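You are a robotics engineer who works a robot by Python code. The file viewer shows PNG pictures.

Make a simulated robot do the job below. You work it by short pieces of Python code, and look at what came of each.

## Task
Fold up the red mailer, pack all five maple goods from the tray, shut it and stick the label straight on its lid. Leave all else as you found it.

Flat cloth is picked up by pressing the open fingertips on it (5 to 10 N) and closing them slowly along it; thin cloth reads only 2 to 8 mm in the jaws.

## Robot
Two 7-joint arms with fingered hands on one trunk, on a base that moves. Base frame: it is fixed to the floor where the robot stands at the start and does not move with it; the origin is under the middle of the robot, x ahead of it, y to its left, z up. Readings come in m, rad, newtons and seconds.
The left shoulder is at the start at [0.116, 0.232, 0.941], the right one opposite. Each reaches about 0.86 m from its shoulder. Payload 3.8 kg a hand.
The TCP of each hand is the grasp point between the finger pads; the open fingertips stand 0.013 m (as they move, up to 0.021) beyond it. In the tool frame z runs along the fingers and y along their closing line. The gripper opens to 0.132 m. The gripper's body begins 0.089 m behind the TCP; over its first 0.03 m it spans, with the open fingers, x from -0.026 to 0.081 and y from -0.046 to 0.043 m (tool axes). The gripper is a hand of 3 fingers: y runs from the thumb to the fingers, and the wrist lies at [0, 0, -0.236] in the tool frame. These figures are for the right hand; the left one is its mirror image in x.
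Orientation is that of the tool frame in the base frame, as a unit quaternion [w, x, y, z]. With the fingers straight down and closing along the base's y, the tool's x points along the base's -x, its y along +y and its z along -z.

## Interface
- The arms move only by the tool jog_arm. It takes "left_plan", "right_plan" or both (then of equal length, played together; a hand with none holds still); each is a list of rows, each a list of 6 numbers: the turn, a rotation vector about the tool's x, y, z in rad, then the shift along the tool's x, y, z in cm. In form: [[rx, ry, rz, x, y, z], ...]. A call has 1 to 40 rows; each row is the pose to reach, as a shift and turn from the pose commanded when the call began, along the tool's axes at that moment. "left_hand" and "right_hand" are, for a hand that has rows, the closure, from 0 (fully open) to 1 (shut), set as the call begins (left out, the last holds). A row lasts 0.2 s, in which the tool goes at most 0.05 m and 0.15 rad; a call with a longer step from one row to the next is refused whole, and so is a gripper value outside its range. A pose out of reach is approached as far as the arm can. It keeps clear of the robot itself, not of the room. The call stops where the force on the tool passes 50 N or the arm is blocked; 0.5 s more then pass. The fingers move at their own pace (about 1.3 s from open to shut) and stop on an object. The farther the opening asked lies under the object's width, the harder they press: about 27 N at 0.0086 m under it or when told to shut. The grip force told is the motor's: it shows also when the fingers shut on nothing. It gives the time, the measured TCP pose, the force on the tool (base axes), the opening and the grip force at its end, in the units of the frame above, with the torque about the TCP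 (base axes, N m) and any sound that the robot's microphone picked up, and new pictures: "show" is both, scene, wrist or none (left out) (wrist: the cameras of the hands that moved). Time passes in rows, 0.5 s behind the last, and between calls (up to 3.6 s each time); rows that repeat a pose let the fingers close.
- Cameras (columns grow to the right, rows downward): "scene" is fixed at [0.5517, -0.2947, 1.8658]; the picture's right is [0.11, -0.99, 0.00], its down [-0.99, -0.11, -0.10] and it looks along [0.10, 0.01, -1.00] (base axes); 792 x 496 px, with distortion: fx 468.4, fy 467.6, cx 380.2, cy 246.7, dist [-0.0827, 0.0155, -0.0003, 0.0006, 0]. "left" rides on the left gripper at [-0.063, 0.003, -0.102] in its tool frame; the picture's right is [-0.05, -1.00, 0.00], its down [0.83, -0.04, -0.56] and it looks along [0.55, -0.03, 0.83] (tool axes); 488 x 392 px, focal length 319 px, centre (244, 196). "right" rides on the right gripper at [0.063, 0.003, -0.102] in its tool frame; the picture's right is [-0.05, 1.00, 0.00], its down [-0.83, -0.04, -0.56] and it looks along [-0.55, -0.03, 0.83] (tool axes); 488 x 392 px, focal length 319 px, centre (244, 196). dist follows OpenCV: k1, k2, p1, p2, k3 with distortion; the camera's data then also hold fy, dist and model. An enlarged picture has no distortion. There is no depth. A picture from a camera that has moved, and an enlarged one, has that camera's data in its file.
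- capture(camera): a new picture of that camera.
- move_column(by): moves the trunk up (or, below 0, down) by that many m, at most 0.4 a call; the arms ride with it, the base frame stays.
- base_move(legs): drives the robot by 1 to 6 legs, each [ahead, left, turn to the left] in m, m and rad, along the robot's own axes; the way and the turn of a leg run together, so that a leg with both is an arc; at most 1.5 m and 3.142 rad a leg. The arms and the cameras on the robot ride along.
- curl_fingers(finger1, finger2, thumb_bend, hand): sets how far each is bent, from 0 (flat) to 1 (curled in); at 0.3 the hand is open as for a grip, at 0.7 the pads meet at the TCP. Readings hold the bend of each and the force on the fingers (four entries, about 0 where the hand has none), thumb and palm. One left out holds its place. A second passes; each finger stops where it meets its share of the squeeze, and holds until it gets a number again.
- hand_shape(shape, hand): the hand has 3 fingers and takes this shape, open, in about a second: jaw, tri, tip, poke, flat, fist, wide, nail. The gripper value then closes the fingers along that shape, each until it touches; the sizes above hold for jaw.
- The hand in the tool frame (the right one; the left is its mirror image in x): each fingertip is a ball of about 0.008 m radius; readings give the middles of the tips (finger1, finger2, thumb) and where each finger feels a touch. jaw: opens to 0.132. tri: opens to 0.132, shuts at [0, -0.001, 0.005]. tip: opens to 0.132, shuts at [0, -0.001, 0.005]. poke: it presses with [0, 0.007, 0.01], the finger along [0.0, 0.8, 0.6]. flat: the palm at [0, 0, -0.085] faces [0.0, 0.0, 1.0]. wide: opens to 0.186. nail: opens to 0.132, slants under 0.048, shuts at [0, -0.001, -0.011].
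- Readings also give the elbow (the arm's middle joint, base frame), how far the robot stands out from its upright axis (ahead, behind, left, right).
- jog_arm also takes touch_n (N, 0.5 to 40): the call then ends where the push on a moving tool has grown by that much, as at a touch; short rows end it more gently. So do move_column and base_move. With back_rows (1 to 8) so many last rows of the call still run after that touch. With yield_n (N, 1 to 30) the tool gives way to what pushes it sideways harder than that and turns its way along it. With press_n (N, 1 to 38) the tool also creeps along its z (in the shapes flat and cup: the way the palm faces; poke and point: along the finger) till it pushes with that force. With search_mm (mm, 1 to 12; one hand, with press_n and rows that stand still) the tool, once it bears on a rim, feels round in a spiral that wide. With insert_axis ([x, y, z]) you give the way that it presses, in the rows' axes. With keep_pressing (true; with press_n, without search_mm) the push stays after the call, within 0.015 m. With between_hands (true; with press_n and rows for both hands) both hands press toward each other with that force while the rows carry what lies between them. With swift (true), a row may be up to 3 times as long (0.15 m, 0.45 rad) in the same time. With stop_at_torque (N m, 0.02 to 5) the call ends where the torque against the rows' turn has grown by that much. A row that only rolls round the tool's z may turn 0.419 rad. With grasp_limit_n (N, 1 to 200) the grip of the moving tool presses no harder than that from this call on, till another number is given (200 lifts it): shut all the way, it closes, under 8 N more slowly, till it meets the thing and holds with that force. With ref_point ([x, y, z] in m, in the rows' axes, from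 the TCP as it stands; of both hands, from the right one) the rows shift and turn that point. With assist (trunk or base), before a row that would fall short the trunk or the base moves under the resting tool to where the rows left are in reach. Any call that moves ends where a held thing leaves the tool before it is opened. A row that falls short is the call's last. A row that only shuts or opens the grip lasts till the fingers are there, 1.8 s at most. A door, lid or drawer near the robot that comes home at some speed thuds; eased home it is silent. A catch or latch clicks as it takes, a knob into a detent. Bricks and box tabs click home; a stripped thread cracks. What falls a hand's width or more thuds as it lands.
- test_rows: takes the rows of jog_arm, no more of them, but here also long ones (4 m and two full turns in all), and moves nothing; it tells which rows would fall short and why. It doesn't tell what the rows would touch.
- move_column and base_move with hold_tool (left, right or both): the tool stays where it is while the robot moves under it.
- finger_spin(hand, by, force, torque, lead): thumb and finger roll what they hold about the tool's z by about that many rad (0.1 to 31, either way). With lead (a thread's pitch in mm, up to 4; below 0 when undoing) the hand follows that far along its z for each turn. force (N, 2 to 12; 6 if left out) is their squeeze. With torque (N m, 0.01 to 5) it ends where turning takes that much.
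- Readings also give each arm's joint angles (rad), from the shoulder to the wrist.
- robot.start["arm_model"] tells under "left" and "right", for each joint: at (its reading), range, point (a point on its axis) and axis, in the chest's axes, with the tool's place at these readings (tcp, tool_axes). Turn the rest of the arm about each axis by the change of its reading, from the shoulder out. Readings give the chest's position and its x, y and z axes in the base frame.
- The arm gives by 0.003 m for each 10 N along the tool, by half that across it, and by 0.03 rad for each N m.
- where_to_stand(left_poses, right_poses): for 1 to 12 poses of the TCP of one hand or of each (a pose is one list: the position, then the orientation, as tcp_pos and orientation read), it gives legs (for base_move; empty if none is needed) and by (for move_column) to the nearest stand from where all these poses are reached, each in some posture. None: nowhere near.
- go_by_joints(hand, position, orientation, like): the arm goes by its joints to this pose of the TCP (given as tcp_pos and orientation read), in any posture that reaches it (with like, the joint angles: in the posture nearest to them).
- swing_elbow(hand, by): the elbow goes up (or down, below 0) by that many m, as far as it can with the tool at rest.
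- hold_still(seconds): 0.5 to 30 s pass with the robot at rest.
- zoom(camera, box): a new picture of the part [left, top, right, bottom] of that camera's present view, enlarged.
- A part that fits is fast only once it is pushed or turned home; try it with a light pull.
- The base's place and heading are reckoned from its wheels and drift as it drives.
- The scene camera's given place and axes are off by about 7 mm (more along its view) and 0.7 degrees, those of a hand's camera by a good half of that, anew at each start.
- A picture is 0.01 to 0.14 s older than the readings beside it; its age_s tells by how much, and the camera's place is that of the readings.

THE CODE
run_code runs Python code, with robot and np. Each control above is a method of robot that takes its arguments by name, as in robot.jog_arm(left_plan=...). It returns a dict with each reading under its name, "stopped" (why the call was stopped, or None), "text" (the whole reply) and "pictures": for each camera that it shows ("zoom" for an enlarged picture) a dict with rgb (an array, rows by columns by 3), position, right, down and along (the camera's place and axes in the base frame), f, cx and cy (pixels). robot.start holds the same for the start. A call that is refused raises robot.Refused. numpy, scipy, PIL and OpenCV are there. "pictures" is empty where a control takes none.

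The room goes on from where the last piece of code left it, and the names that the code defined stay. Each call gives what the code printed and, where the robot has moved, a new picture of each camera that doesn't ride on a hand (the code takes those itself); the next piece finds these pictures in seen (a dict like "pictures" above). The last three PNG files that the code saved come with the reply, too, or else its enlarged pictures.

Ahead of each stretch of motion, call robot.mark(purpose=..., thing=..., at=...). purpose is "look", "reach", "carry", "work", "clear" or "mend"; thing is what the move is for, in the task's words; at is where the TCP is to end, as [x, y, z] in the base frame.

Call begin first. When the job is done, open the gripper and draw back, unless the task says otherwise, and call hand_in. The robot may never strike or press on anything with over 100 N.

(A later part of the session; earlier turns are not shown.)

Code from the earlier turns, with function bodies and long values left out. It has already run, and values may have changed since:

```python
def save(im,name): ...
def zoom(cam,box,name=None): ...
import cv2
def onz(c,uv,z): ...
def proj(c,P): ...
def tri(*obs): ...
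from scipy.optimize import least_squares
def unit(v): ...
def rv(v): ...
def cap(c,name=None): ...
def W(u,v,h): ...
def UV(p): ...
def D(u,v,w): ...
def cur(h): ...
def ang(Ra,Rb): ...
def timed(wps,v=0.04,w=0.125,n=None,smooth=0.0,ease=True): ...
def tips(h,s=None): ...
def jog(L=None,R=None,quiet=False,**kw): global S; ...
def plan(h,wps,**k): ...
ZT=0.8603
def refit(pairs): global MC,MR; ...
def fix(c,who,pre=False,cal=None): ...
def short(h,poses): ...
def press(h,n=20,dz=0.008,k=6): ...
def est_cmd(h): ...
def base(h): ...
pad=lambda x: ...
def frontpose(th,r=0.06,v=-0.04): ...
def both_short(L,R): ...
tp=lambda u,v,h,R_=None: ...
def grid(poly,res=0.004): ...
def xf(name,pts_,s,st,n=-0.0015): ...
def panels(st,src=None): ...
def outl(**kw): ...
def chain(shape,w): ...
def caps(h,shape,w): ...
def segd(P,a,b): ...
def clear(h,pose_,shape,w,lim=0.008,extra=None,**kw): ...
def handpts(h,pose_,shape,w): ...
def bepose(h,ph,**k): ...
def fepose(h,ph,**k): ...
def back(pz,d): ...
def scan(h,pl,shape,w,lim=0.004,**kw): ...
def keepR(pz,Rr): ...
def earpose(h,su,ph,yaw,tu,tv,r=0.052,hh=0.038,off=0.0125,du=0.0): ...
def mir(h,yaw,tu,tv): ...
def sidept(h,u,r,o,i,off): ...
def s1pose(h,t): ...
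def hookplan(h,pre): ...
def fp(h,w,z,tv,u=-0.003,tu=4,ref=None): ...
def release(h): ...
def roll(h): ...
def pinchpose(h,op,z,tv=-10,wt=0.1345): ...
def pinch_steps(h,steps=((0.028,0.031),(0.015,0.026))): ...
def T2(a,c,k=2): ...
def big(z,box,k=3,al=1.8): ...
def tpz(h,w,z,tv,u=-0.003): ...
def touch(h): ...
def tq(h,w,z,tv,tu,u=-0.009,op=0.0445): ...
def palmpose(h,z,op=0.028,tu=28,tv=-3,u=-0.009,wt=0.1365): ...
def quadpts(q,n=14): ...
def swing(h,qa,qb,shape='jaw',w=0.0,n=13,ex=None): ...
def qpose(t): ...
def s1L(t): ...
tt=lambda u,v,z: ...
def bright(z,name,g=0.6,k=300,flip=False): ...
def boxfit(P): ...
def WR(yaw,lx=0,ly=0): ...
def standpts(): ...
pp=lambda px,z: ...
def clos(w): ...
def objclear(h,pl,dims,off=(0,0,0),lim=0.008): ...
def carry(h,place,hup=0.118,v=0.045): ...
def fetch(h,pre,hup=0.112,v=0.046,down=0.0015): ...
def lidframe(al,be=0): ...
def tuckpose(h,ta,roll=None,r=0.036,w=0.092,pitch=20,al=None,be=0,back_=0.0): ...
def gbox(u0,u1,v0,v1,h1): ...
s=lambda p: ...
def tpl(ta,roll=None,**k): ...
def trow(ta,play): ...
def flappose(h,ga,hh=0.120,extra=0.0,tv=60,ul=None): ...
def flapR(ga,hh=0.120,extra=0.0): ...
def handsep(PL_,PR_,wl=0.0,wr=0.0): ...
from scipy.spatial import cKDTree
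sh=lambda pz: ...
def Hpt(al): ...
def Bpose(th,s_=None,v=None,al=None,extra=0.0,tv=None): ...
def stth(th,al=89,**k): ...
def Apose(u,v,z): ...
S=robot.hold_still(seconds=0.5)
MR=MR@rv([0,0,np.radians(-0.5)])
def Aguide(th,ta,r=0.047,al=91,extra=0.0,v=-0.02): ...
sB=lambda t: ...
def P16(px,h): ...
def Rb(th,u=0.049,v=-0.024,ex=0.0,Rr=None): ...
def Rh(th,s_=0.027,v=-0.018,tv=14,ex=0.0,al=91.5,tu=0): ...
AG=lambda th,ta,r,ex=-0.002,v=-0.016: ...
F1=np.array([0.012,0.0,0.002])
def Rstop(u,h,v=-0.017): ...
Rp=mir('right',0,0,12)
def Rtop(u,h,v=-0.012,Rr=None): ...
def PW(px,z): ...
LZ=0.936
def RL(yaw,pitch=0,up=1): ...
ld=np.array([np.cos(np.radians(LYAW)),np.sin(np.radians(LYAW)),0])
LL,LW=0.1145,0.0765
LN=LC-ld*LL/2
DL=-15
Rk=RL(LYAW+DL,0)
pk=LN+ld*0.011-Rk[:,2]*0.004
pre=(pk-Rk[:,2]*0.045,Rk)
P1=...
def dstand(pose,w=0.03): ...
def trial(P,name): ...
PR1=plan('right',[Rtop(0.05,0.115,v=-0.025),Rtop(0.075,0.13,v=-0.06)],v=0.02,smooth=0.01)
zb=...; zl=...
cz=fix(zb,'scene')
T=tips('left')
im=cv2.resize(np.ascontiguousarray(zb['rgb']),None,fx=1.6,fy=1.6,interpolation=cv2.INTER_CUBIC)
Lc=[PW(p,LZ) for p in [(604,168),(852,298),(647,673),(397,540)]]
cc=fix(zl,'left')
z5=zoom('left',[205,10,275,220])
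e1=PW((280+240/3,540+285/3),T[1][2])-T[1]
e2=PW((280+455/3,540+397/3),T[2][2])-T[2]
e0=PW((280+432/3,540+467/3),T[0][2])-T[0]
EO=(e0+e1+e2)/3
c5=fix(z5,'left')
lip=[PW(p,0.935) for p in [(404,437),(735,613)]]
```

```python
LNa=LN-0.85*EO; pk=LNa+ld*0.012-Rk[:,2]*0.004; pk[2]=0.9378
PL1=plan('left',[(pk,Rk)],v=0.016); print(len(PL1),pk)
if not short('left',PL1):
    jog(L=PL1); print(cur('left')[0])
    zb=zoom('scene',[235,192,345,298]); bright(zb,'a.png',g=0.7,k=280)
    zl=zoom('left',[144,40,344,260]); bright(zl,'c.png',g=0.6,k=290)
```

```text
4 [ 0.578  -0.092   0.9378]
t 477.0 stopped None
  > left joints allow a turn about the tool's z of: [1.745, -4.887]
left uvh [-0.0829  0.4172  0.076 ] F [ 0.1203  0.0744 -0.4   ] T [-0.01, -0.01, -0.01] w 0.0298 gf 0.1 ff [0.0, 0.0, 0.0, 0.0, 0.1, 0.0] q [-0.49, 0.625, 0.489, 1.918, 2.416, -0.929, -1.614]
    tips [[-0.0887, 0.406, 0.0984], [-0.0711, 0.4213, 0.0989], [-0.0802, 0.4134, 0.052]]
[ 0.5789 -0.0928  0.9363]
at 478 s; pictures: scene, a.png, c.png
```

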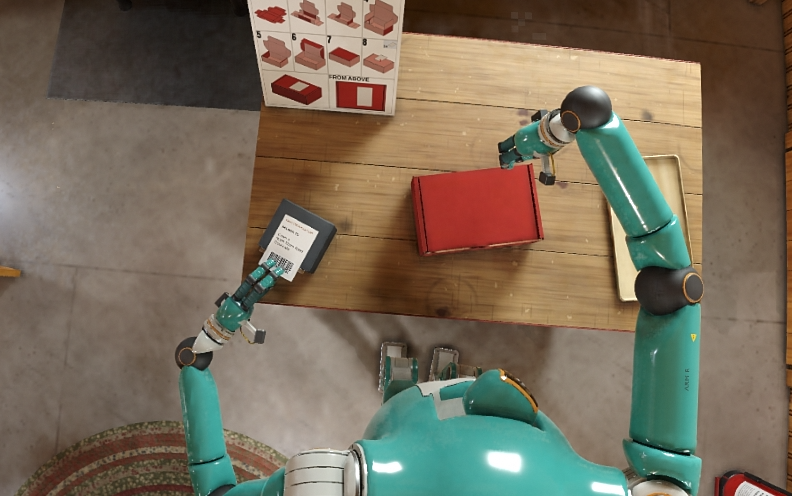

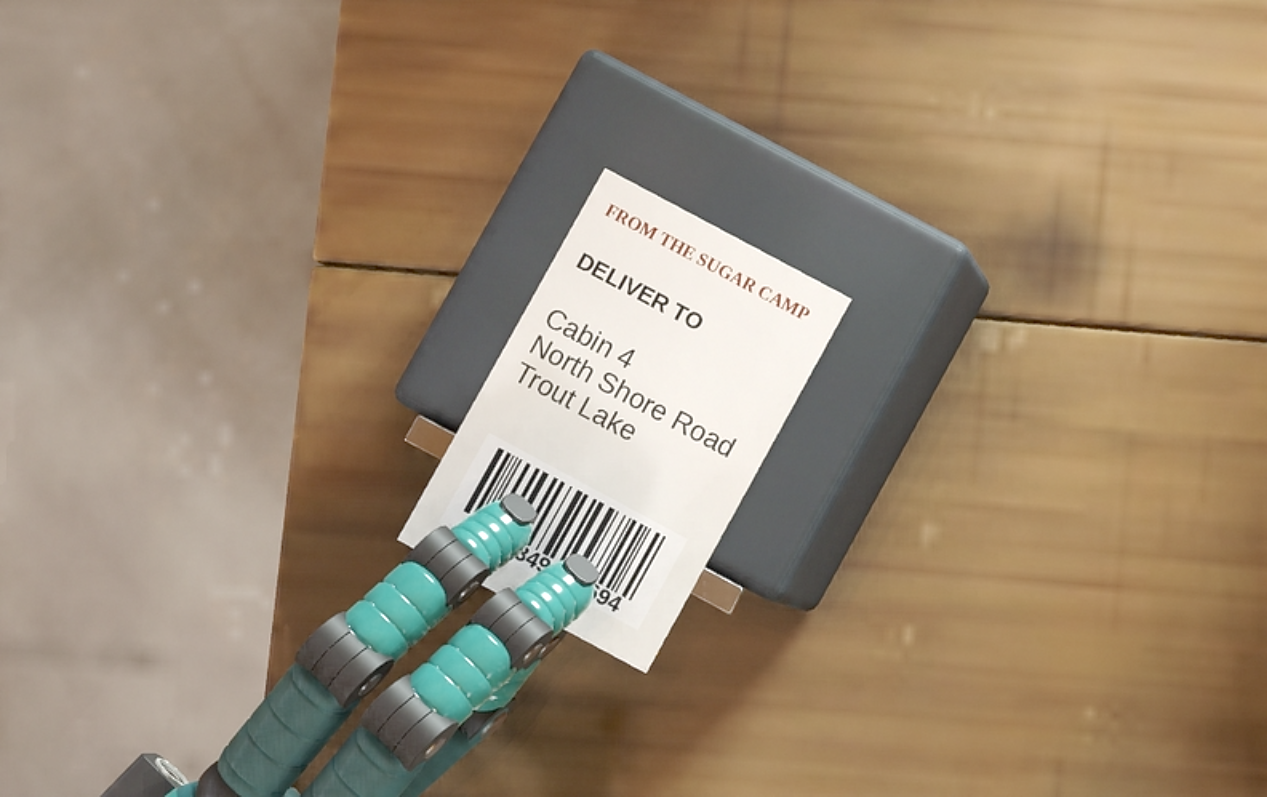

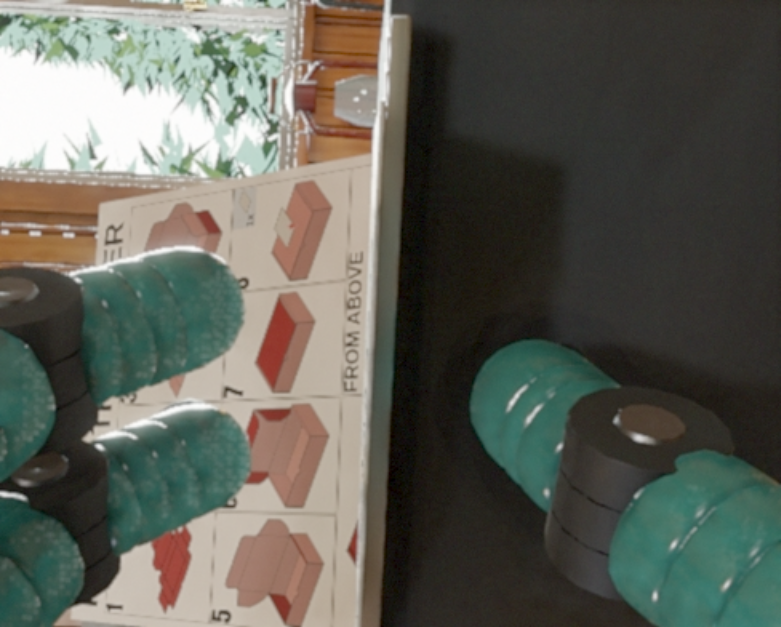

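```python
jog(L=[base('left')]*3,left_hand=1,grasp_limit_n=12)
zb=zoom('scene',[235,192,345,298]); bright(zb,'a.png',g=0.7,k=280)
zl=zoom('left',[144,40,344,260]); bright(zl,'c.png',g=0.6,k=290)
```

```text
t 482.2 stopped None
  > left_mean force: [-0.14, -0.18, -0.04]
  > left_touch: [[-0.0117, 0.0009, 0.0054], [0.0108, 0.0014, 0.0052], [0.0004, -0.0002, 0.004]]
  > right_mean force: [0.13, 0.0, -0.08]
  > left joints allow a turn about the tool's z of: [1.745, -4.887]
left uvh [-0.0827  0.4173  0.0759] F [ 0.0286 -0.3149 -0.6   ] T [0.02, -0.03, 0.0] w 0.0 gf 12.4 ff [5.1, 5.0, 0.0, 0.0, 10.1, 0.0] q [-0.489, 0.627, 0.489, 1.918, 2.414, -0.929, -1.614]
    tips [[-0.0882, 0.4063, 0.083], [-0.0702, 0.4219, 0.0821], [-0.0799, 0.4144, 0.0704]]
at 484 s; pictures: scene, a.png, c.png
```

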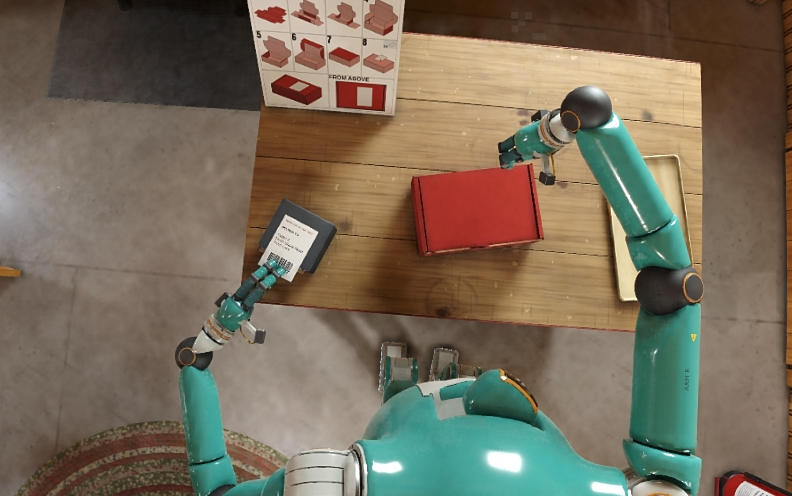

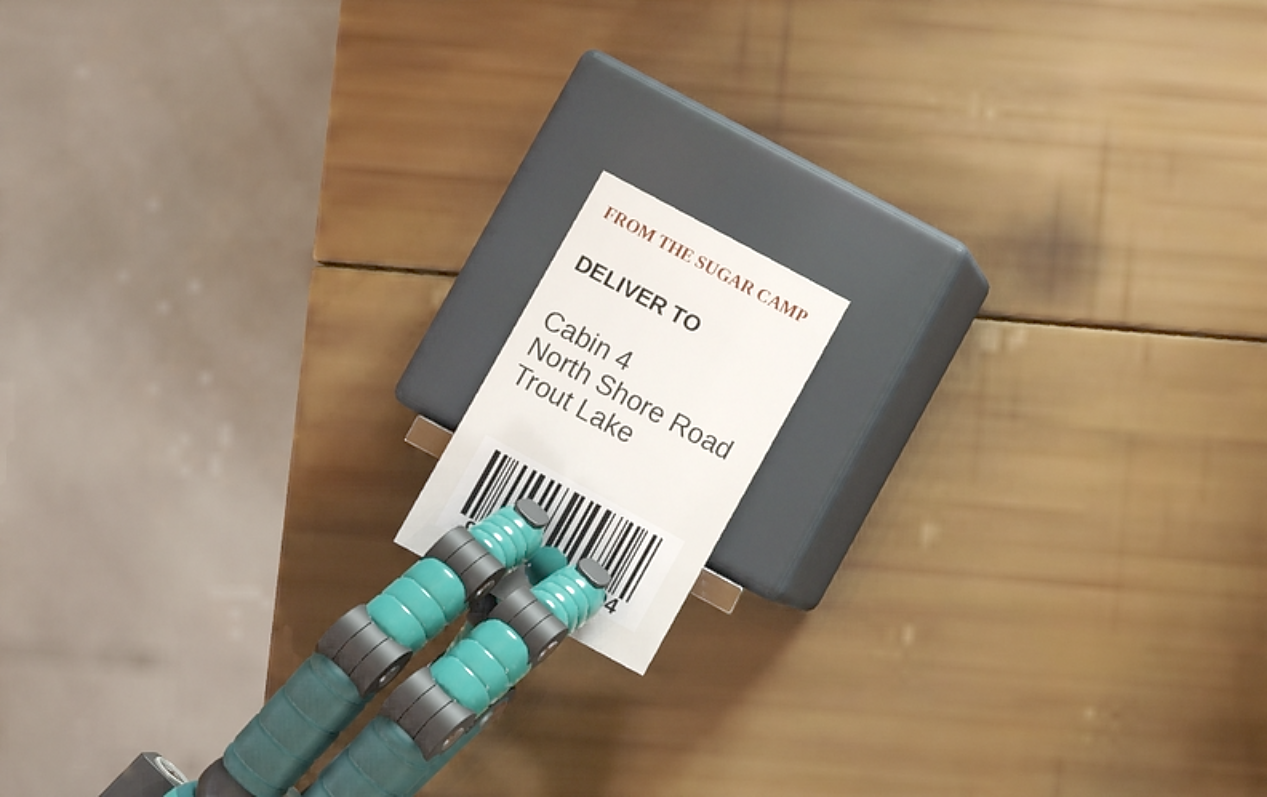

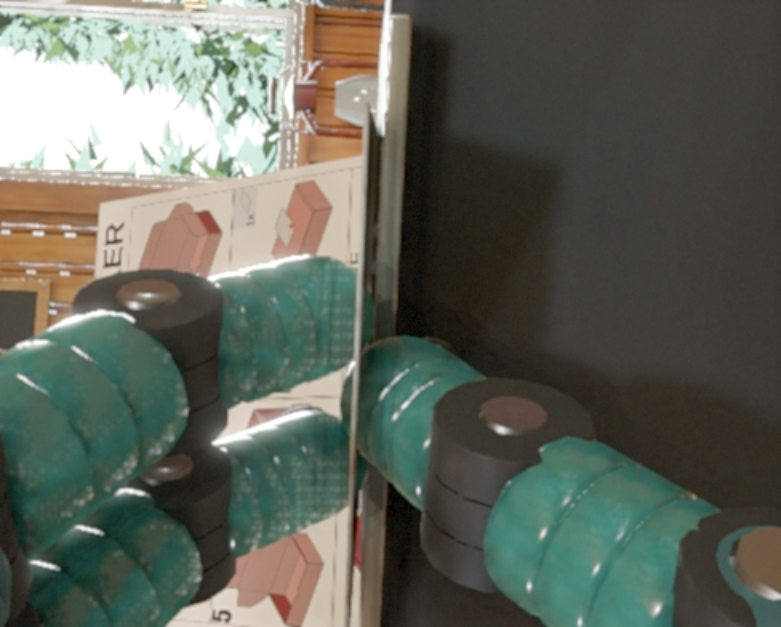

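```python
Rpl=MR@rv([0,np.radians(15),0])@RL(DL,0); ppl=W(-0.045,-0.02,0.074+0.028)
lift=[(pk+[0,0,dz],Rk) for dz in (0.004,0.011,0.020,0.030)]
midB=[(np.array([0.64,-0.14,1.005]),RL(-38,12)),(np.array([0.71,-0.28,1.015]),RL(-32,22)),(np.array([0.735,-0.42,1.012]),RL(-16,21))]
P2=timed([lift[-1]]+midB+[(ppl+[0,0,0.025],Rpl)],v=0.04,smooth=0.02)
trial(lift+P2+[(ppl,Rpl),(ppl-Rpl[:,2]*0.03,Rpl),(ppl-Rpl[:,2]*0.03+D(0,0.06,0.04),Rpl)],'B')
robot.mark(purpose='carry',thing='label',at=[float(x) for x in ppl])
jog(L=lift)
zb=zoom('scene',[235,192,345,298]); bright(zb,'a.png',g=0.7,k=280)
cl=cap('left'); bright(cl,'b.png',g=0.6,k=290)
```

```text
B 21 left hand would fall short: row 21 (row 21: the arm would meet the robot's body; short by 0.035 m and 0.0 rad; another posture of the arm reaches the last pose; with assist the robot looks for a place from which the rows are in reach)
t 486.8 stopped None
  > left_touch: [[-0.0123, 0.0011, 0.0055], [0.0119, 0.0012, 0.0036], [0.0002, -0.0001, 0.0039]]
  > left joints allow a turn about the tool's z of: [1.745, -4.887]
left uvh [-0.0816  0.4185  0.1058] F [ 0.6814 -0.1605 -0.5   ] T [0.04, -0.01, -0.01] w 0.0 gf 11.6 ff [5.0, 5.1, 0.0, 0.0, 10.0, 0.0] q [-0.511, 0.661, 0.538, 1.983, 2.421, -0.895, -1.539]
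    tips [[-0.0871, 0.4075, 0.1129], [-0.0691, 0.423, 0.112], [-0.0789, 0.4156, 0.1003]]
at 488 s; pictures: scene, a.png, b.png
```

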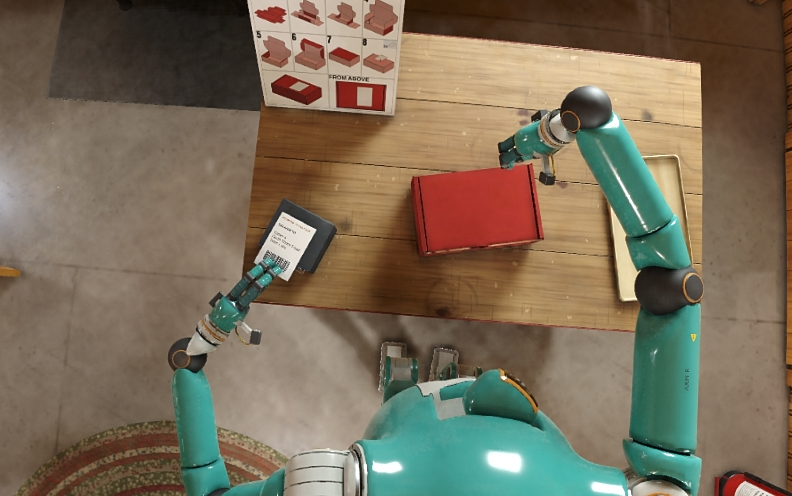

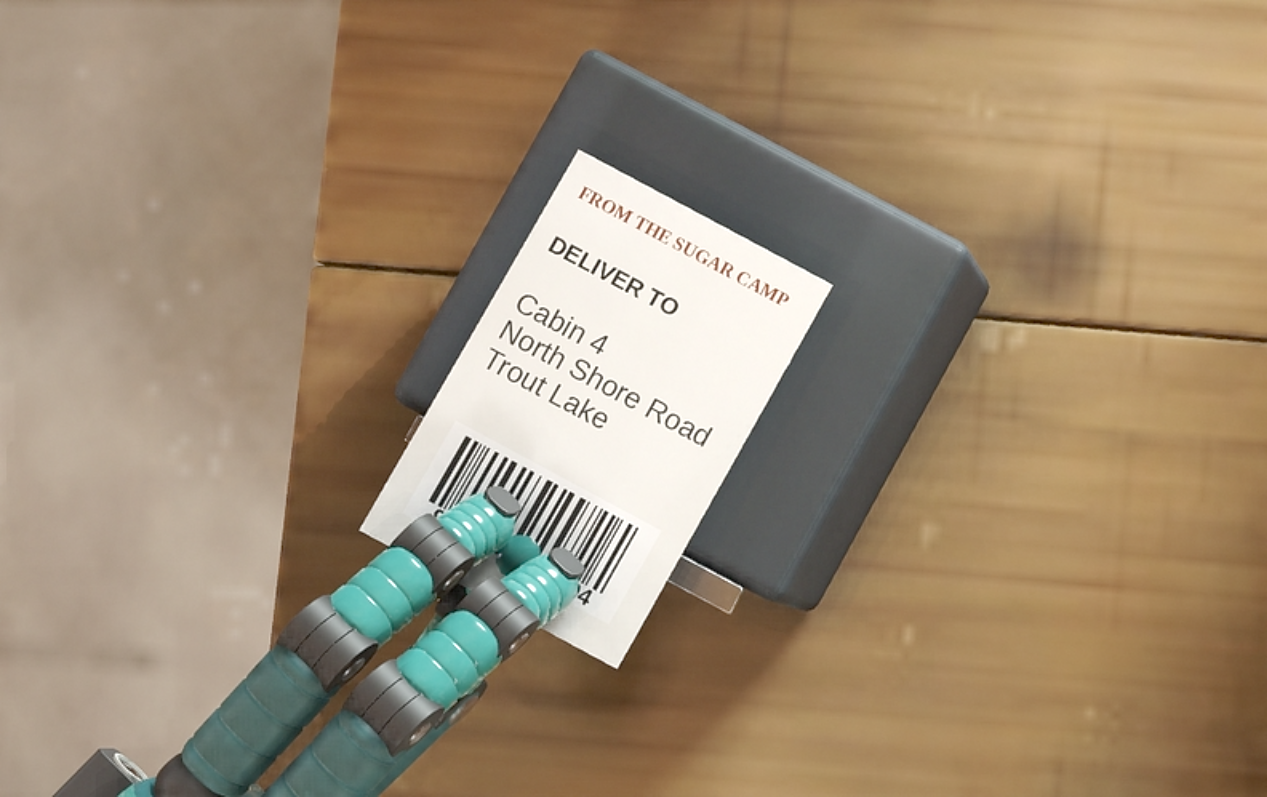

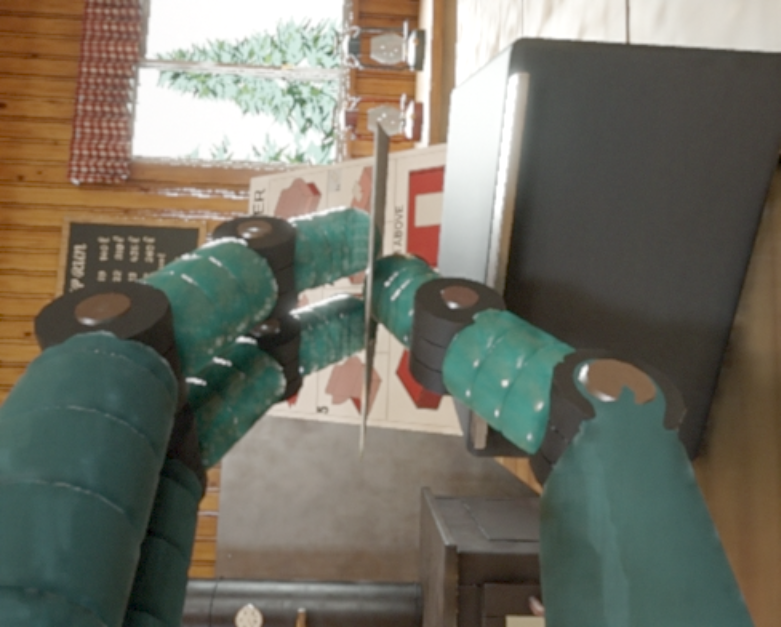

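```python
zl=zoom('left',[200,60,270,300]); bright(zl,'a.png',g=0.6,k=290)
cz=fix(zb,'scene'); pT,RT=cur('left')
Lpx=[(578,150),(833,285),(620,668),(359,529)]
Lw=np.array([PW(p,z)-EO*1.0 for p,z in zip(Lpx,(0.9625,0.9625,0.967,0.967))]); print(((Lw-pT)@RT).round(4)); print(boxfit(Lw[:,:2]))
Lt=(Lw-pT)@RT
cc=fix(zl,'left'); print(((proj(cc,Lw)+0.5)*1.6-0.5).round(0))
```

```text
[[ 0.0623 -0.0032  0.0906]
 [-0.0118 -0.003   0.1107]
 [-0.0417  0.001   0.0008]
 [ 0.0329  0.0007 -0.0196]]
{'c': array([ 0.6227, -0.1101]), 'L': np.float64(0.11395746048255938), 'Wd': np.float64(0.07705335271452114), 'a': np.float64(-21.499711474061282)}
[[402. 353.]
 [415.  57.]
 [394.  30.]
 [374. 602.]]
at 490 s; pictures: a.png
```

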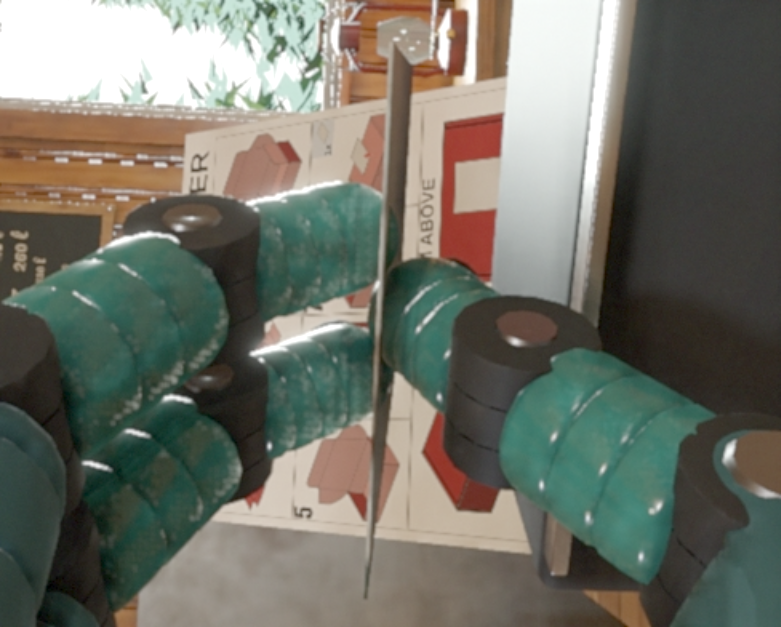

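```python
Lt[:,1]=[-0.0018,-0.0026,0.0010,0.0016]
def labframe(Lt):
    far=(Lt[0]+Lt[1])/2; near=(Lt[2]+Lt[3])/2; a=unit(far-near); b=Lt[0]+Lt[3]-Lt[1]-Lt[2]; b=unit(b-a*(a@b)); return far,np.c_[a,b,np.cross(a,b)]
fo,Fo=labframe(Lt); print(fo,Fo)
def Lpose(uf,v,hf,slope,yaw=0.0):
    Rl=MR@rv([0,0,np.radians(yaw)])@rv([0,np.radians(slope),0]); Rt=Rl@Fo.T; return (W(uf,v,hf)-Rt@fo,Rt)
HL=0.076
for sl in (16,18,20,22):
    g=Lpose(0.0575,-0.02,HL,sl); print(sl,UV(g[0]).round(4),clear('left',g,'jaw',0.0,lim=0.02),clear('left',g,'jaw',0.012,lim=0.02))
hov=Lpose(0.0575,-0.02,HL+0.018,20); g=Lpose(0.0575,-0.02,HL,20)
midB=[(np.array([0.64,-0.14,1.005]),RL(-38,10)),(np.array([0.71,-0.28,1.02]),RL(-32,21)),(np.array([0.725,-0.42,1.015]),RL(-16,21))]
P2=plan('left',midB+[hov],v=0.04,smooth=0.02); print(len(P2))
for pz in P2: print(pz[0].round(3),'lowest label z',(pz[0]+Lt@pz[1].T)[:,2].min().round(3))
back=(g[0]+D(-0.028,0,0),g[1])
trial(P2+[g,back],'back')
for nm,ex in [('up',[(back[0]+D(0,0,0.04),g[1])]),('up yaw',[(back[0]+D(0,0.03,0.04),RL(-18,26))]),('side',[(back[0]+D(0.0,0.03,0.03),RL(-15,24)),(back[0]+D(0.03,0.15,0.07),RL(-32,28))])]:
    trial(P2+[g,back]+timed([back]+ex),nm)
```

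```text
[ 0.0253 -0.0022  0.1006] [[ 0.26    0.9656 -0.0007]
 [-0.0307  0.009   0.9995]
 [ 0.9651 -0.2599  0.032 ]]
16 [-0.0425 -0.0182  0.1036] {'front': (-0.0051, 'thm'), 'lid': (-0.006, 'thm'), 'tuck': (-0.0051, 'thm')} {'front': (-0.0078, 'thm'), 'lid': (-0.0091, 'thm'), 'tuck': (-0.008, 'thm')}
18 [-0.0415 -0.0182  0.1071] {'front': (-0.0006, 'thm'), 'lid': (-0.0016, 'thm'), 'tuck': (-0.0006, 'thm')} {'front': (-0.0032, 'thm'), 'lid': (-0.0047, 'thm'), 'tuck': (-0.0036, 'thm')}
20 [-0.0403 -0.0182  0.1105] {'front': (0.0041, 'thm'), 'lid': (0.0028, 'thm'), 'tuck': (0.0039, 'thm')} {'front': (0.0015, 'thm'), 'lid': (-0.0002, 'thm'), 'tuck': (0.001, 'thm')}
22 [-0.0391 -0.0182  0.1139] {'lid': (0.0073, 'thm'), 'tuck': (0.0084, 'thm'), 'front': (0.0088, 'thm')} {'front': (0.0062, 'thm'), 'lid': (0.0044, 'thm'), 'tuck': (0.0056, 'thm')}
14
[ 0.59  -0.101  0.975] lowest label z 0.969
[ 0.614 -0.12   0.989] lowest label z 0.976
[ 0.64  -0.142  1.004] lowest label z 0.983
[ 0.657 -0.175  1.009] lowest label z 0.982
[ 0.674 -0.208  1.012] lowest label z 0.981
[ 0.691 -0.242  1.016] lowest label z 0.979
[ 0.707 -0.275  1.019] lowest label z 0.978
[ 0.713 -0.312  1.019] lowest label z 0.977
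[ 0.717 -0.349  1.018] lowest label z 0.975
[ 0.721 -0.386  1.016] lowest label z 0.974
[ 0.725 -0.423  1.014] lowest label z 0.972
[ 0.723 -0.459  1.003] lowest label z 0.965
[ 0.721 -0.491  0.994] lowest label z 0.958
[ 0.72  -0.507  0.989] lowest label z 0.954
back 16 every row is in reach
up 18 left hand would fall short: row 17, 18 (row 17: the arm would meet the robot's body; short by 0.013 m and 0.0 rad; the last pose is in reach with the trunk moved by -0.1 m; with assist the robot looks for a place from which the rows are in reach)
up yaw 20 left hand would fall short: row 18 (row 18: the arm would meet the robot's body; short by 0.013 m and 0.087 rad; another posture of the arm reaches the last pose; with assist the robot looks for a place from which the rows are in reach)
side 23 left hand would fall short: row 21, 22, 23 (row 21: the arm would meet the robot's body; short by 0.031 m and 0.07 rad; another posture of the arm reaches the last pose; with assist the robot looks for a place from which the rows are in reach)
at 492 s; pictures: scene
```

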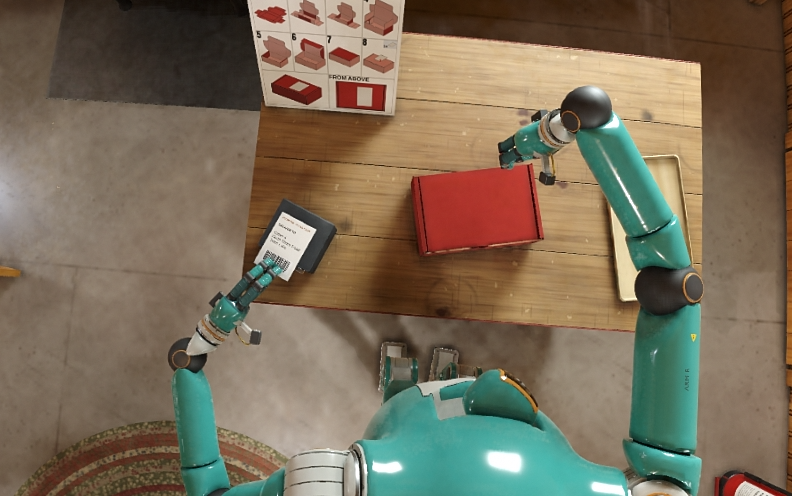

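```python
hov=Lpose(0.0575,-0.02,HL+0.018,21)
P2=plan('left',midB+[hov],v=0.04,smooth=0.02)
RH=handpts('right',cur('right'),'jaw',0.0); tR=cKDTree(RH)
print([round(float(tR.query(quadpts([UV(p) for p in pz[0]+Lt@pz[1].T]))[0].min()),3) for pz in P2[-5:]], handsep(P2[-5:],[cur('right')]))
if not short('left',P2):
    jog(L=P2); print(S['left_elbow'])
    z1=zoom('scene',[405,150,565,270]); bright(z1,'a.png',g=0.8,k=270)
    cl=cap('left'); bright(cl,'b.png',g=0.6,k=290); cr=cap('right'); bright(cr,'c.png',g=0.8,k=270)
```

```text
[0.077, 0.051, 0.029, 0.021, 0.023] [0.123, 0.097, 0.088, 0.084, 0.084]
t 498.2 stopped None
  > left_touch: [[-0.0119, -0.0002, 0.0045], [0.0104, -0.0003, 0.0042], [0.0002, -0.0003, 0.0041]]
  > left joints allow a turn about the tool's z of: [6.283, -0.349]
left uvh [-0.0371 -0.0188  0.1292] F [ 0.8816 -0.6186 -0.6   ] T [0.01, 0.0, 0.0] w 0.0 gf 12.3 ff [4.6, 5.2, 0.0, 0.1, 9.8, 0.1] q [0.475, -0.021, -0.784, 2.145, -0.7, -1.473, 0.777]
    tips [[-0.0331, -0.031, 0.1341], [-0.0279, -0.0078, 0.1324], [-0.0363, -0.019, 0.1229]]
[0.3914, -0.294, 0.8757]
at 500 s; pictures: scene, a.png, b.png, c.png
```

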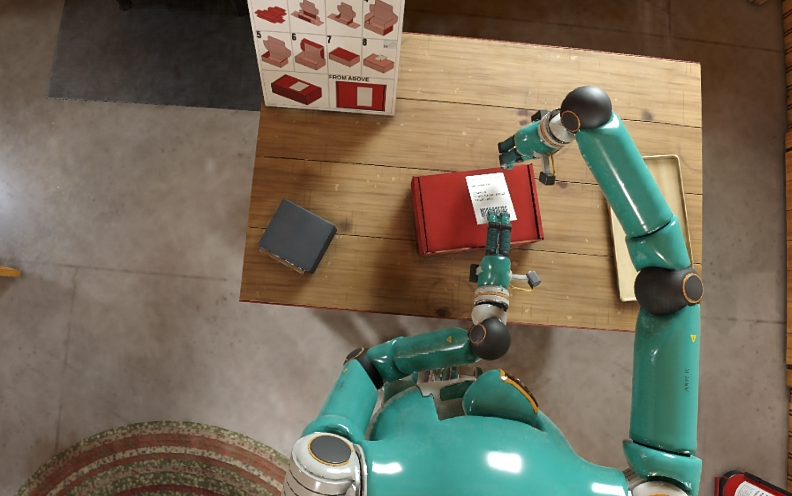

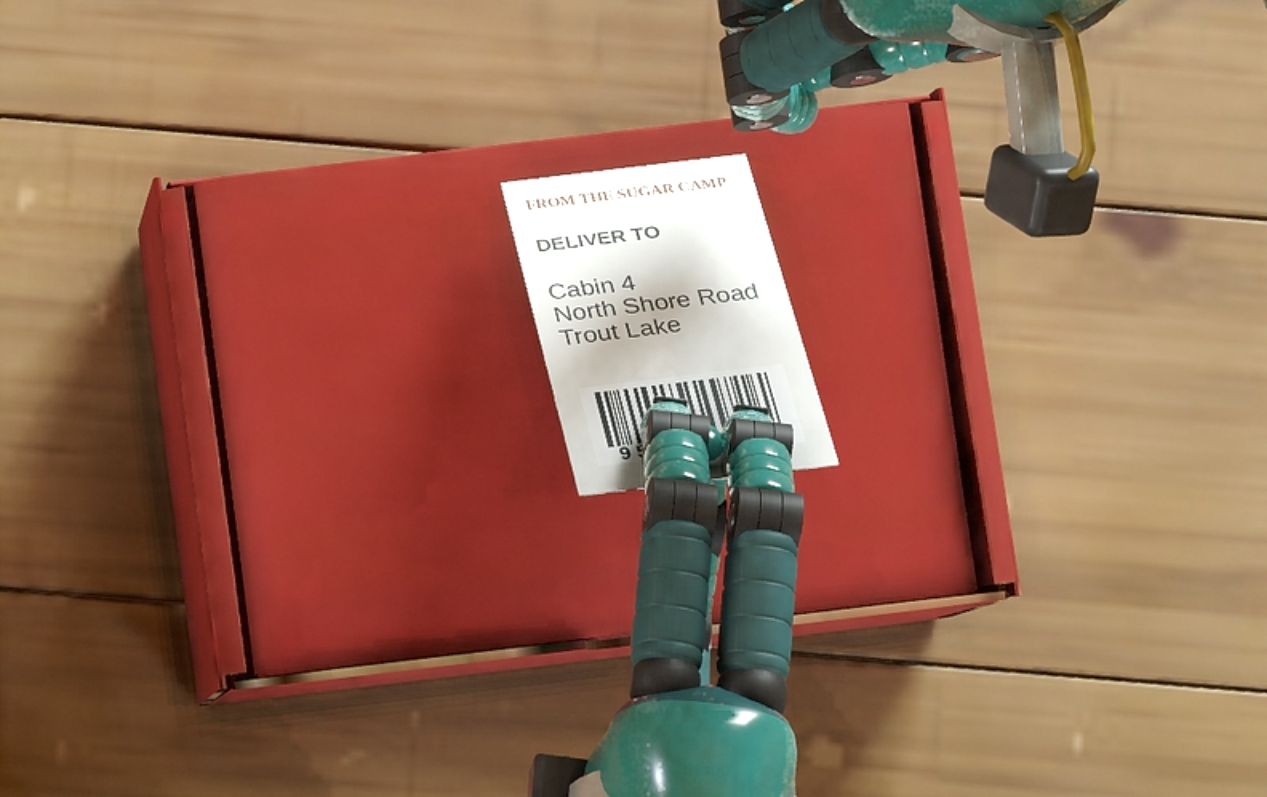

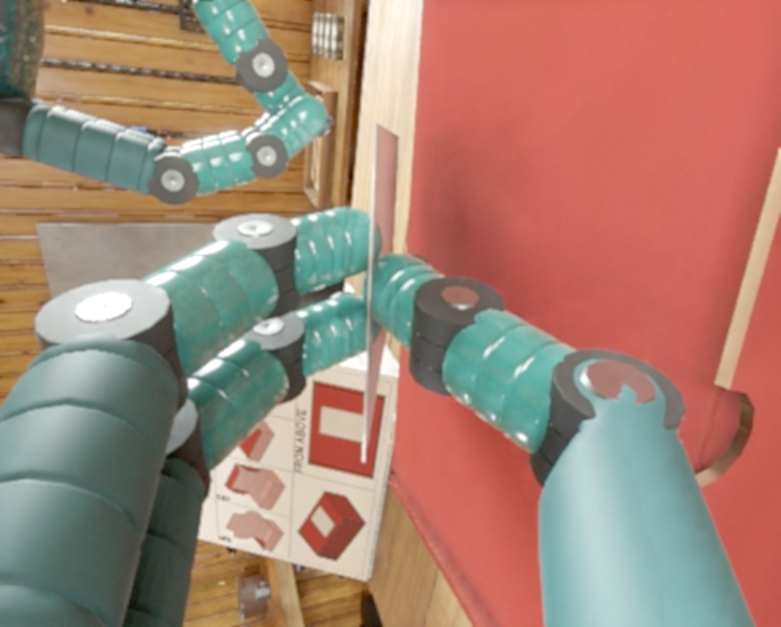

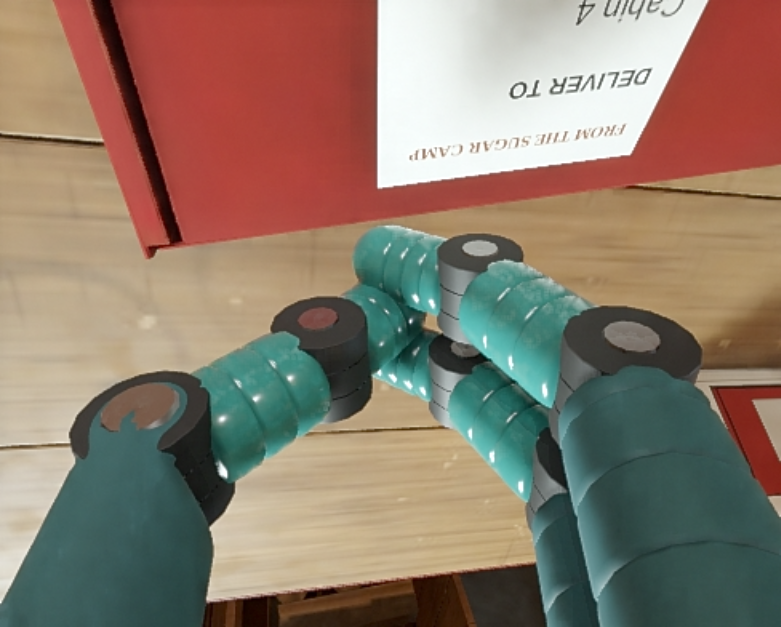

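```python
cz=fix(z1,'scene')
refit([((0.0807,0.124),P16((158,177),0.075)[:2]),((0.0807,-0.124),P16((942,88),0.075)[:2]),((-0.0807,-0.124),P16((1019,595),0.075)[:2])])
print('lid',[P16(p,h).round(4).tolist() for p,h in [((193,185),0.076),((909,101),0.076),((975,591),0.072),((254,676),0.072)]])
ccl=fix(cl,'left'); ccr=fix(cr,'right'); f16=lambda p:(np.array(p,float)+0.5)/1.6-0.5
obsS=np.array([f16(p) for p in [(501,183),(746,153),(839,465),(579,496)]])
obsL={1:f16((398,137)),2:f16((378,124)),3:f16((362,462))}; obsR={0:f16((633,155)),1:f16((377,188))}
corn=np.array([[0,LW/2,0],[0,-LW/2,0],[-LL,-LW/2,0],[-LL,LW/2,0]])
def Lw_(x): return W(*x[:3])+corn@(MR@rv([0,0,x[5]])@rv([0,x[4],0])@rv([x[3],0,0])).T
def res(x,wl=0.25,wr=0.15):
    P=Lw_(x); r=[(proj(cz,P)-obsS).ravel()]
    pl=proj(ccl,P); r+=[wl*(pl[k]-v) for k,v in obsL.items()]
    pr=proj(ccr,P); r+=[wr*(pr[k]-v) for k,v in obsR.items()]
    return np.concatenate(r)
for wl,wr in ((0,0),(0.25,0.15),(0.25,0),(0,0.3)):
    s=least_squares(res,[0.058,-0.02,0.09,0,0.4,0],args=(wl,wr)); print(wl,wr,s.x[:3].round(4),np.degrees(s.x[3:]).round(2),np.abs(s.fun).max().round(2))
pT,RT=cur('left'); print('model',[UV(p).round(4).tolist() for p in pT+Lt@RT.T])
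print('model px',((proj(ccl,pT+Lt@RT.T)+0.5)*1.6-0.5).round(0).tolist())
for k in (0,1): print(UV(tri((cz,obsS[k]),(ccr,obsR[k]))[0]).round(4))
```

```text
shift [-0.001  -0.0001] turn -0.15584050538493988 res 0.00012069704435223316
MC [ 0.7543 -0.4803  0.864 ] yaw 13.098991169407805
lid [[0.0766, 0.1135, 0.076], [0.0775, -0.1128, 0.076], [-0.0775, -0.1117, 0.072], [-0.0779, 0.1136, 0.072]]
0 0 [ 0.0644 -0.0184  0.0853] [-0.47 23.11  0.1 ] 0.17
0.25 0.15 [ 0.0636 -0.0176  0.0882] [-0.17 23.42  0.15] 1.61
0.25 0 [ 0.0637 -0.0177  0.0881] [-0.26 23.36  0.12] 1.31
0 0.3 [ 0.0629 -0.017   0.0899] [-0.28 23.96  0.01] 3.06
model [[0.0609, 0.018, 0.0927], [0.0611, -0.0588, 0.0926], [-0.045, -0.0592, 0.1338], [-0.0455, 0.0181, 0.1339]]
model px [[383.0, 311.0], [393.0, 130.0], [384.0, 115.0], [368.0, 463.0]]
[0.0605 0.0214 0.0902]
[ 0.0614 -0.0549  0.0888]
at 500 s; pictures: none, as the robot has not moved
```

```python
p0,R0=base('left')
PL1=[(p0+D(du,dv,dh),R0) for du,dv,dh in [(-0.003,-0.001,-0.002),(-0.006,-0.002,-0.005),(-0.0068,-0.0023,-0.008),(-0.007,-0.0023,-0.011),(-0.007,-0.0023,-0.0135),(-0.007,-0.0023,-0.0145)]]
def Rf1(u,h,v=-0.02): return (W(u,v,h)-Rp@F1,Rp)
PR1=plan('right',[Rf1(0.052,0.116,-0.026),Rf1(0.051,0.097)],v=0.012,smooth=0.005)
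print(len(PR1),handsep(PL1,PR1+[Rf1(0.051,0.085)]),clear('left',PL1[-1],'jaw',0.012,lim=0.02))
if not both_short(PL1,PR1):
    robot.mark(purpose='carry',thing='label',at=[float(x) for x in PL1[-1][0]])
    jog(L=PL1,R=PR1)
    z1=zoom('scene',[405,150,565,270]); bright(z1,'a.png',g=0.8,k=270)
    cl=cap('left'); bright(cl,'b.png',g=0.6,k=290); cr=cap('right'); bright(cr,'c.png',g=0.8,k=270)
```

```text
7 [0.084, 0.081, 0.076, 0.07, 0.065, 0.059, 0.056, 0.049] {'front': (0.0085, 'thm'), 'lid': (0.0068, 'thm'), 'tuck': (0.008, 'thm')}
t 504.9 stopped None
  > left_touch: [[-0.0121, -0.0002, 0.0037], [0.0114, -0.0004, 0.0037], [-0.0006, -0.0008, 0.0047]]
  > left joints allow a turn about the tool's z of: [6.283, -0.349]
  > right joints allow a turn about the tool's z of: [4.014, -1.92]
left uvh [-0.0458 -0.0219  0.1137] F [ 0.1201  0.0747 -0.5   ] T [0.01, -0.02, 0.0] w 0.0 gf 11.5 ff [4.3, 5.5, 0.1, 0.0, 9.8, 0.1] q [0.438, -0.014, -0.82, 2.131, -0.733, -1.447, 0.813]
    tips [[-0.0417, -0.0342, 0.1186], [-0.0371, -0.0118, 0.116], [-0.044, -0.0234, 0.1065]]
right uvh [ 0.0632 -0.0224  0.0958] F [ 0.0656 -1.042   0.3   ] T [-0.02, -0.03, 0.01] w 0.0 gf 26.9 ff [0.0, 0.0, 0.0, 0.0, 0.1, 0.0] q [1.545, 0.372, -0.953, 0.942, 1.443, -1.616, -0.965]
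    tips [[0.051, -0.0207, 0.0923], [0.0744, -0.0232, 0.0929], [0.0628, -0.0224, 0.0944]]
at 507 s; pictures: scene, a.png, b.png, c.png
```

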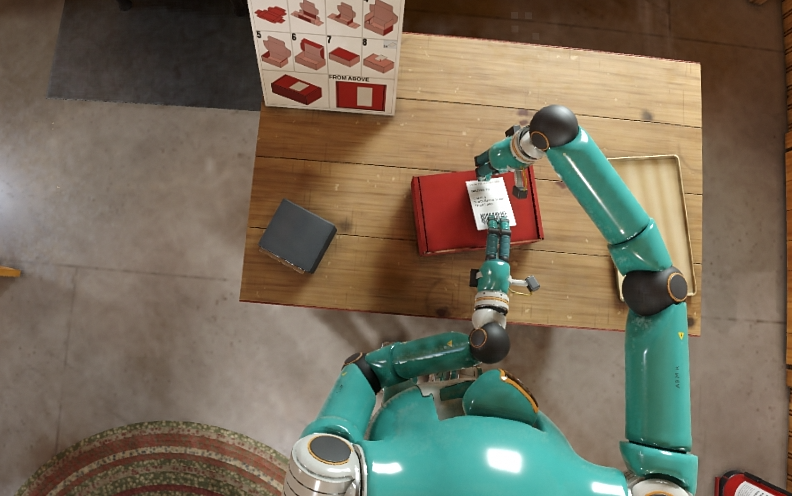

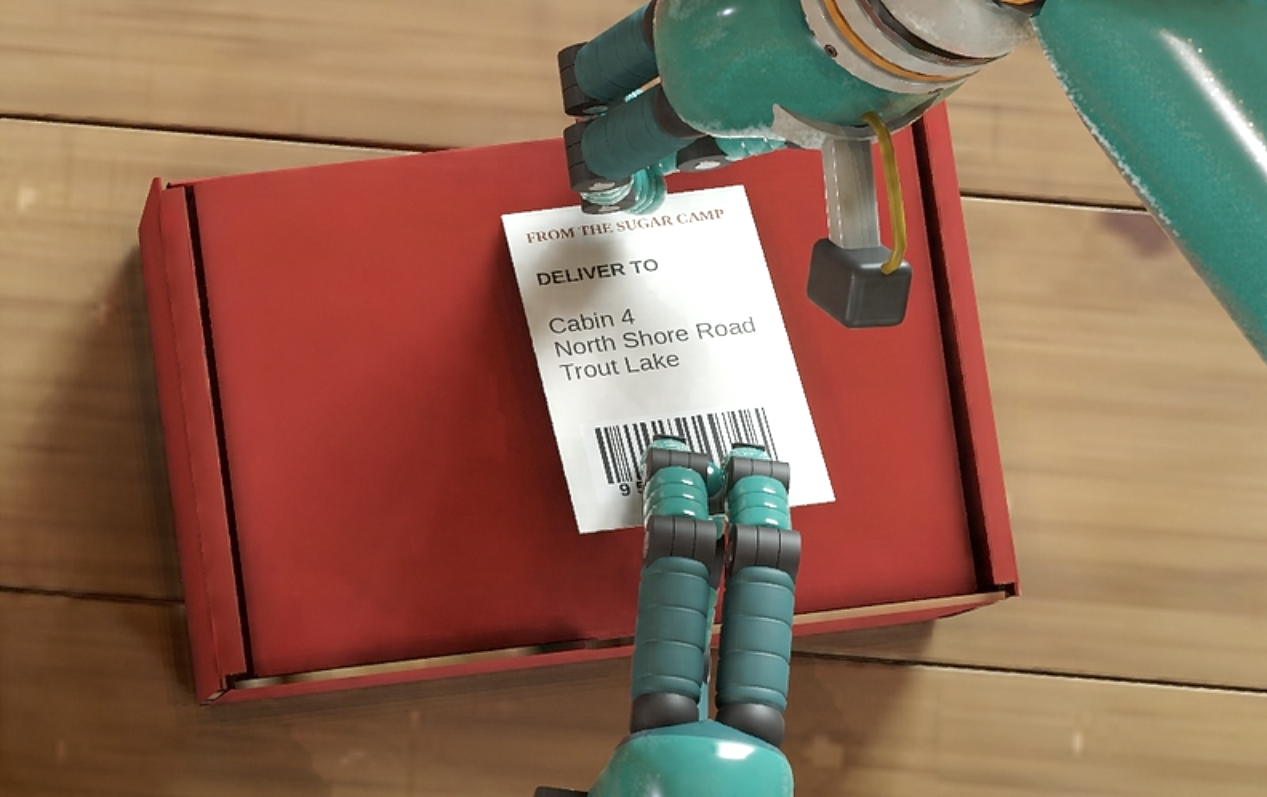

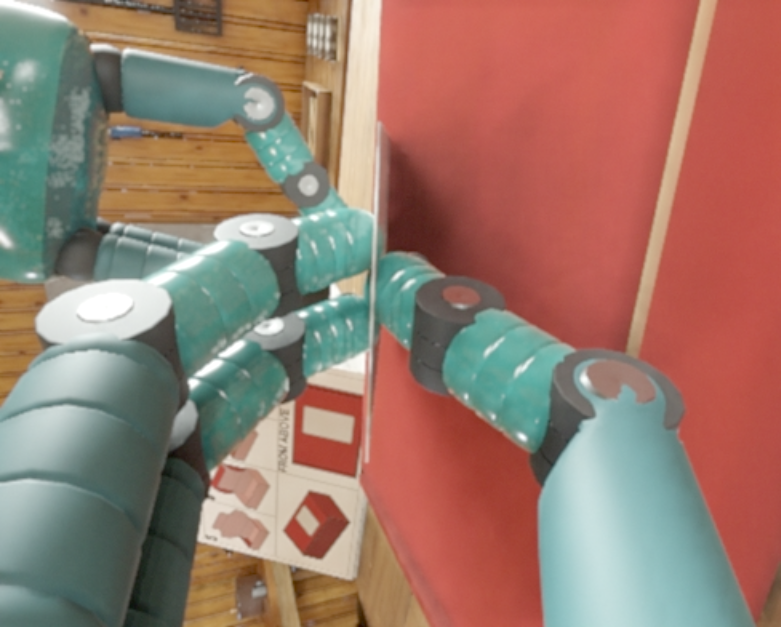

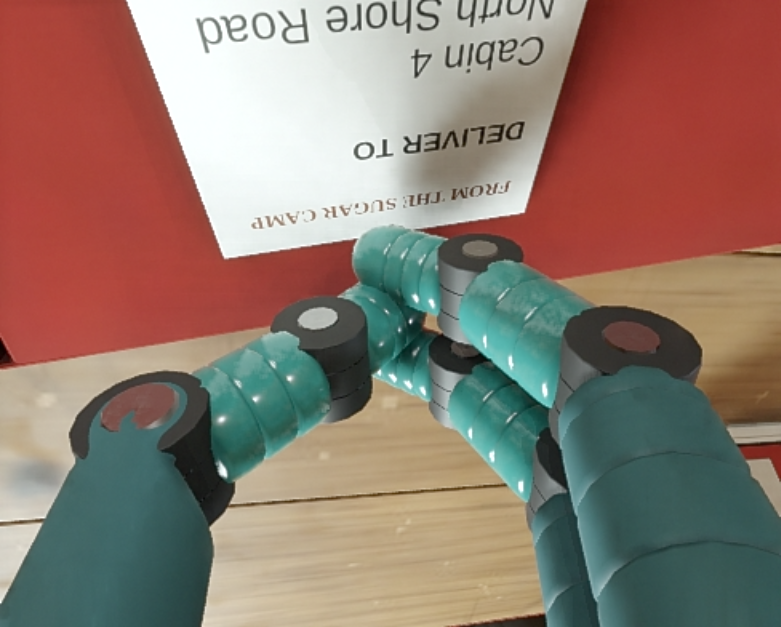

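```python
cz=fix(z1,'scene'); ccr=fix(cr,'right')
obsS=np.array([f16(p) for p in [(501,215),(743,185),(835,501),(580,534)]]); obsL={}; obsR={0:f16((526,212)),1:f16((224,258))}
s=least_squares(res,[0.058,-0.02,0.08,0,0.4,0],args=(0,0)); print(s.x[:3].round(4),np.degrees(s.x[3:]).round(2),np.abs(s.fun).max().round(2))
print([P16(p,0.0755).round(4).tolist() for p in [(501,215),(743,185)]])
print([UV(onz(ccr,v,ZT+0.0755)).round(4).tolist() for v in obsR.values()], 'hinge',UV(onz(ccr,f16((100,348)),ZT+0.076)).round(4),UV(onz(ccr,f16((740,254)),ZT+0.076)).round(4))
print(UV(tips('right')[0]), ((proj(ccr,tips('right'))+0.5)*1.6-0.5).round(0))
```

```text
[ 0.0568 -0.0195  0.0742] [ 0.03 21.02  0.69] 0.14
[[0.0562, 0.0191, 0.0755], [0.057, -0.0574, 0.0755]]
[[0.0513, 0.0206, 0.0755], [0.0524, -0.0564, 0.0755]] hinge [ 0.0719 -0.0913  0.076 ] [0.0742 0.0913 0.076 ]
[ 0.051  -0.0207  0.0923] [[382. 262.]
 [379. 350.]
 [380. 313.]]
at 507 s; pictures: none, as the robot has not moved
```

```python
p0,R0=base('left'); c0=W(0.0566,-0.0195,0.0755); Rz=rv([0,0,np.radians(-0.55)])
PL1=[(c0+Rz@(p0-c0),Rz@R0)]
PR1=[Rf1(0.046,0.0965),Rf1(0.0445,0.0935),Rf1(0.0445,0.0915)]
robot.mark(purpose='work',thing='label',at=[float(x) for x in PR1[-1][0]])
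jog(L=PL1,R=PR1)
press('right',n=3,dz=0.002,k=6)
z1=zoom('scene',[405,150,565,270]); bright(z1,'a.png',g=0.8,k=270)
cl=cap('left'); bright(cl,'b.png',g=0.6,k=290); cr=cap('right'); bright(cr,'c.png',g=0.8,k=270)
```

```text
t 508.6 stopped None
  > left_touch: [[-0.0127, 0.0004, 0.0038], [0.0108, 0.0002, 0.0034], [0.0004, -0.0008, 0.0041]]
  > left joints allow a turn about the tool's z of: [6.283, -0.349]
  > right joints allow a turn about the tool's z of: [4.014, -1.92]
left uvh [-0.0441 -0.0199  0.1155] F [-1.3048 -0.3124 -0.7   ] T [0.01, -0.04, 0.01] w 0.0 gf 12.0 ff [4.3, 5.6, 0.1, 0.0, 10.4, 0.0] q [0.436, -0.005, -0.815, 2.142, -0.719, -1.442, 0.806]
    tips [[-0.0402, -0.0321, 0.1204], [-0.0359, -0.009, 0.1181], [-0.0432, -0.0209, 0.1072]]
right uvh [ 0.0579 -0.0218  0.0924] F [ 1.948  -0.4533  4.4   ] T [0.01, 0.05, 0.02] w 0.0 gf 26.7 ff [0.0, 0.0, 0.1, 0.1, 0.1, 0.0] q [1.524, 0.387, -0.953, 0.991, 1.44, -1.614, -0.941]
    tips [[0.0458, -0.0201, 0.0901], [0.0691, -0.0226, 0.0895], [0.0575, -0.0218, 0.091]]
t 510.4 stopped None
  > left_mean force: [-1.45, 0.21, -0.02]
  > left_touch: [[-0.0116, 0.0001, 0.0043], [0.011, 0.0003, 0.004], [0.0008, -0.0015, 0.0035]]
  > right_mean force: [1.02, -0.31, 3.17]
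  > right joints allow a turn about the tool's z of: [4.014, -1.92]
right uvh [ 0.058  -0.022   0.0924] F [ 0.4417 -0.3081  3.3   ] T [0.01, 0.04, 0.03] w 0.0 gf 27.0 ff [0.0, 0.0, 0.0, 0.1, 0.0, 0.1] q [1.525, 0.387, -0.953, 0.991, 1.438, -1.614, -0.941]
    tips [[0.046, -0.0202, 0.0901], [0.0693, -0.0228, 0.0895], [0.0576, -0.022, 0.091]]
at 512 s; pictures: scene, a.png, b.png, c.png
```

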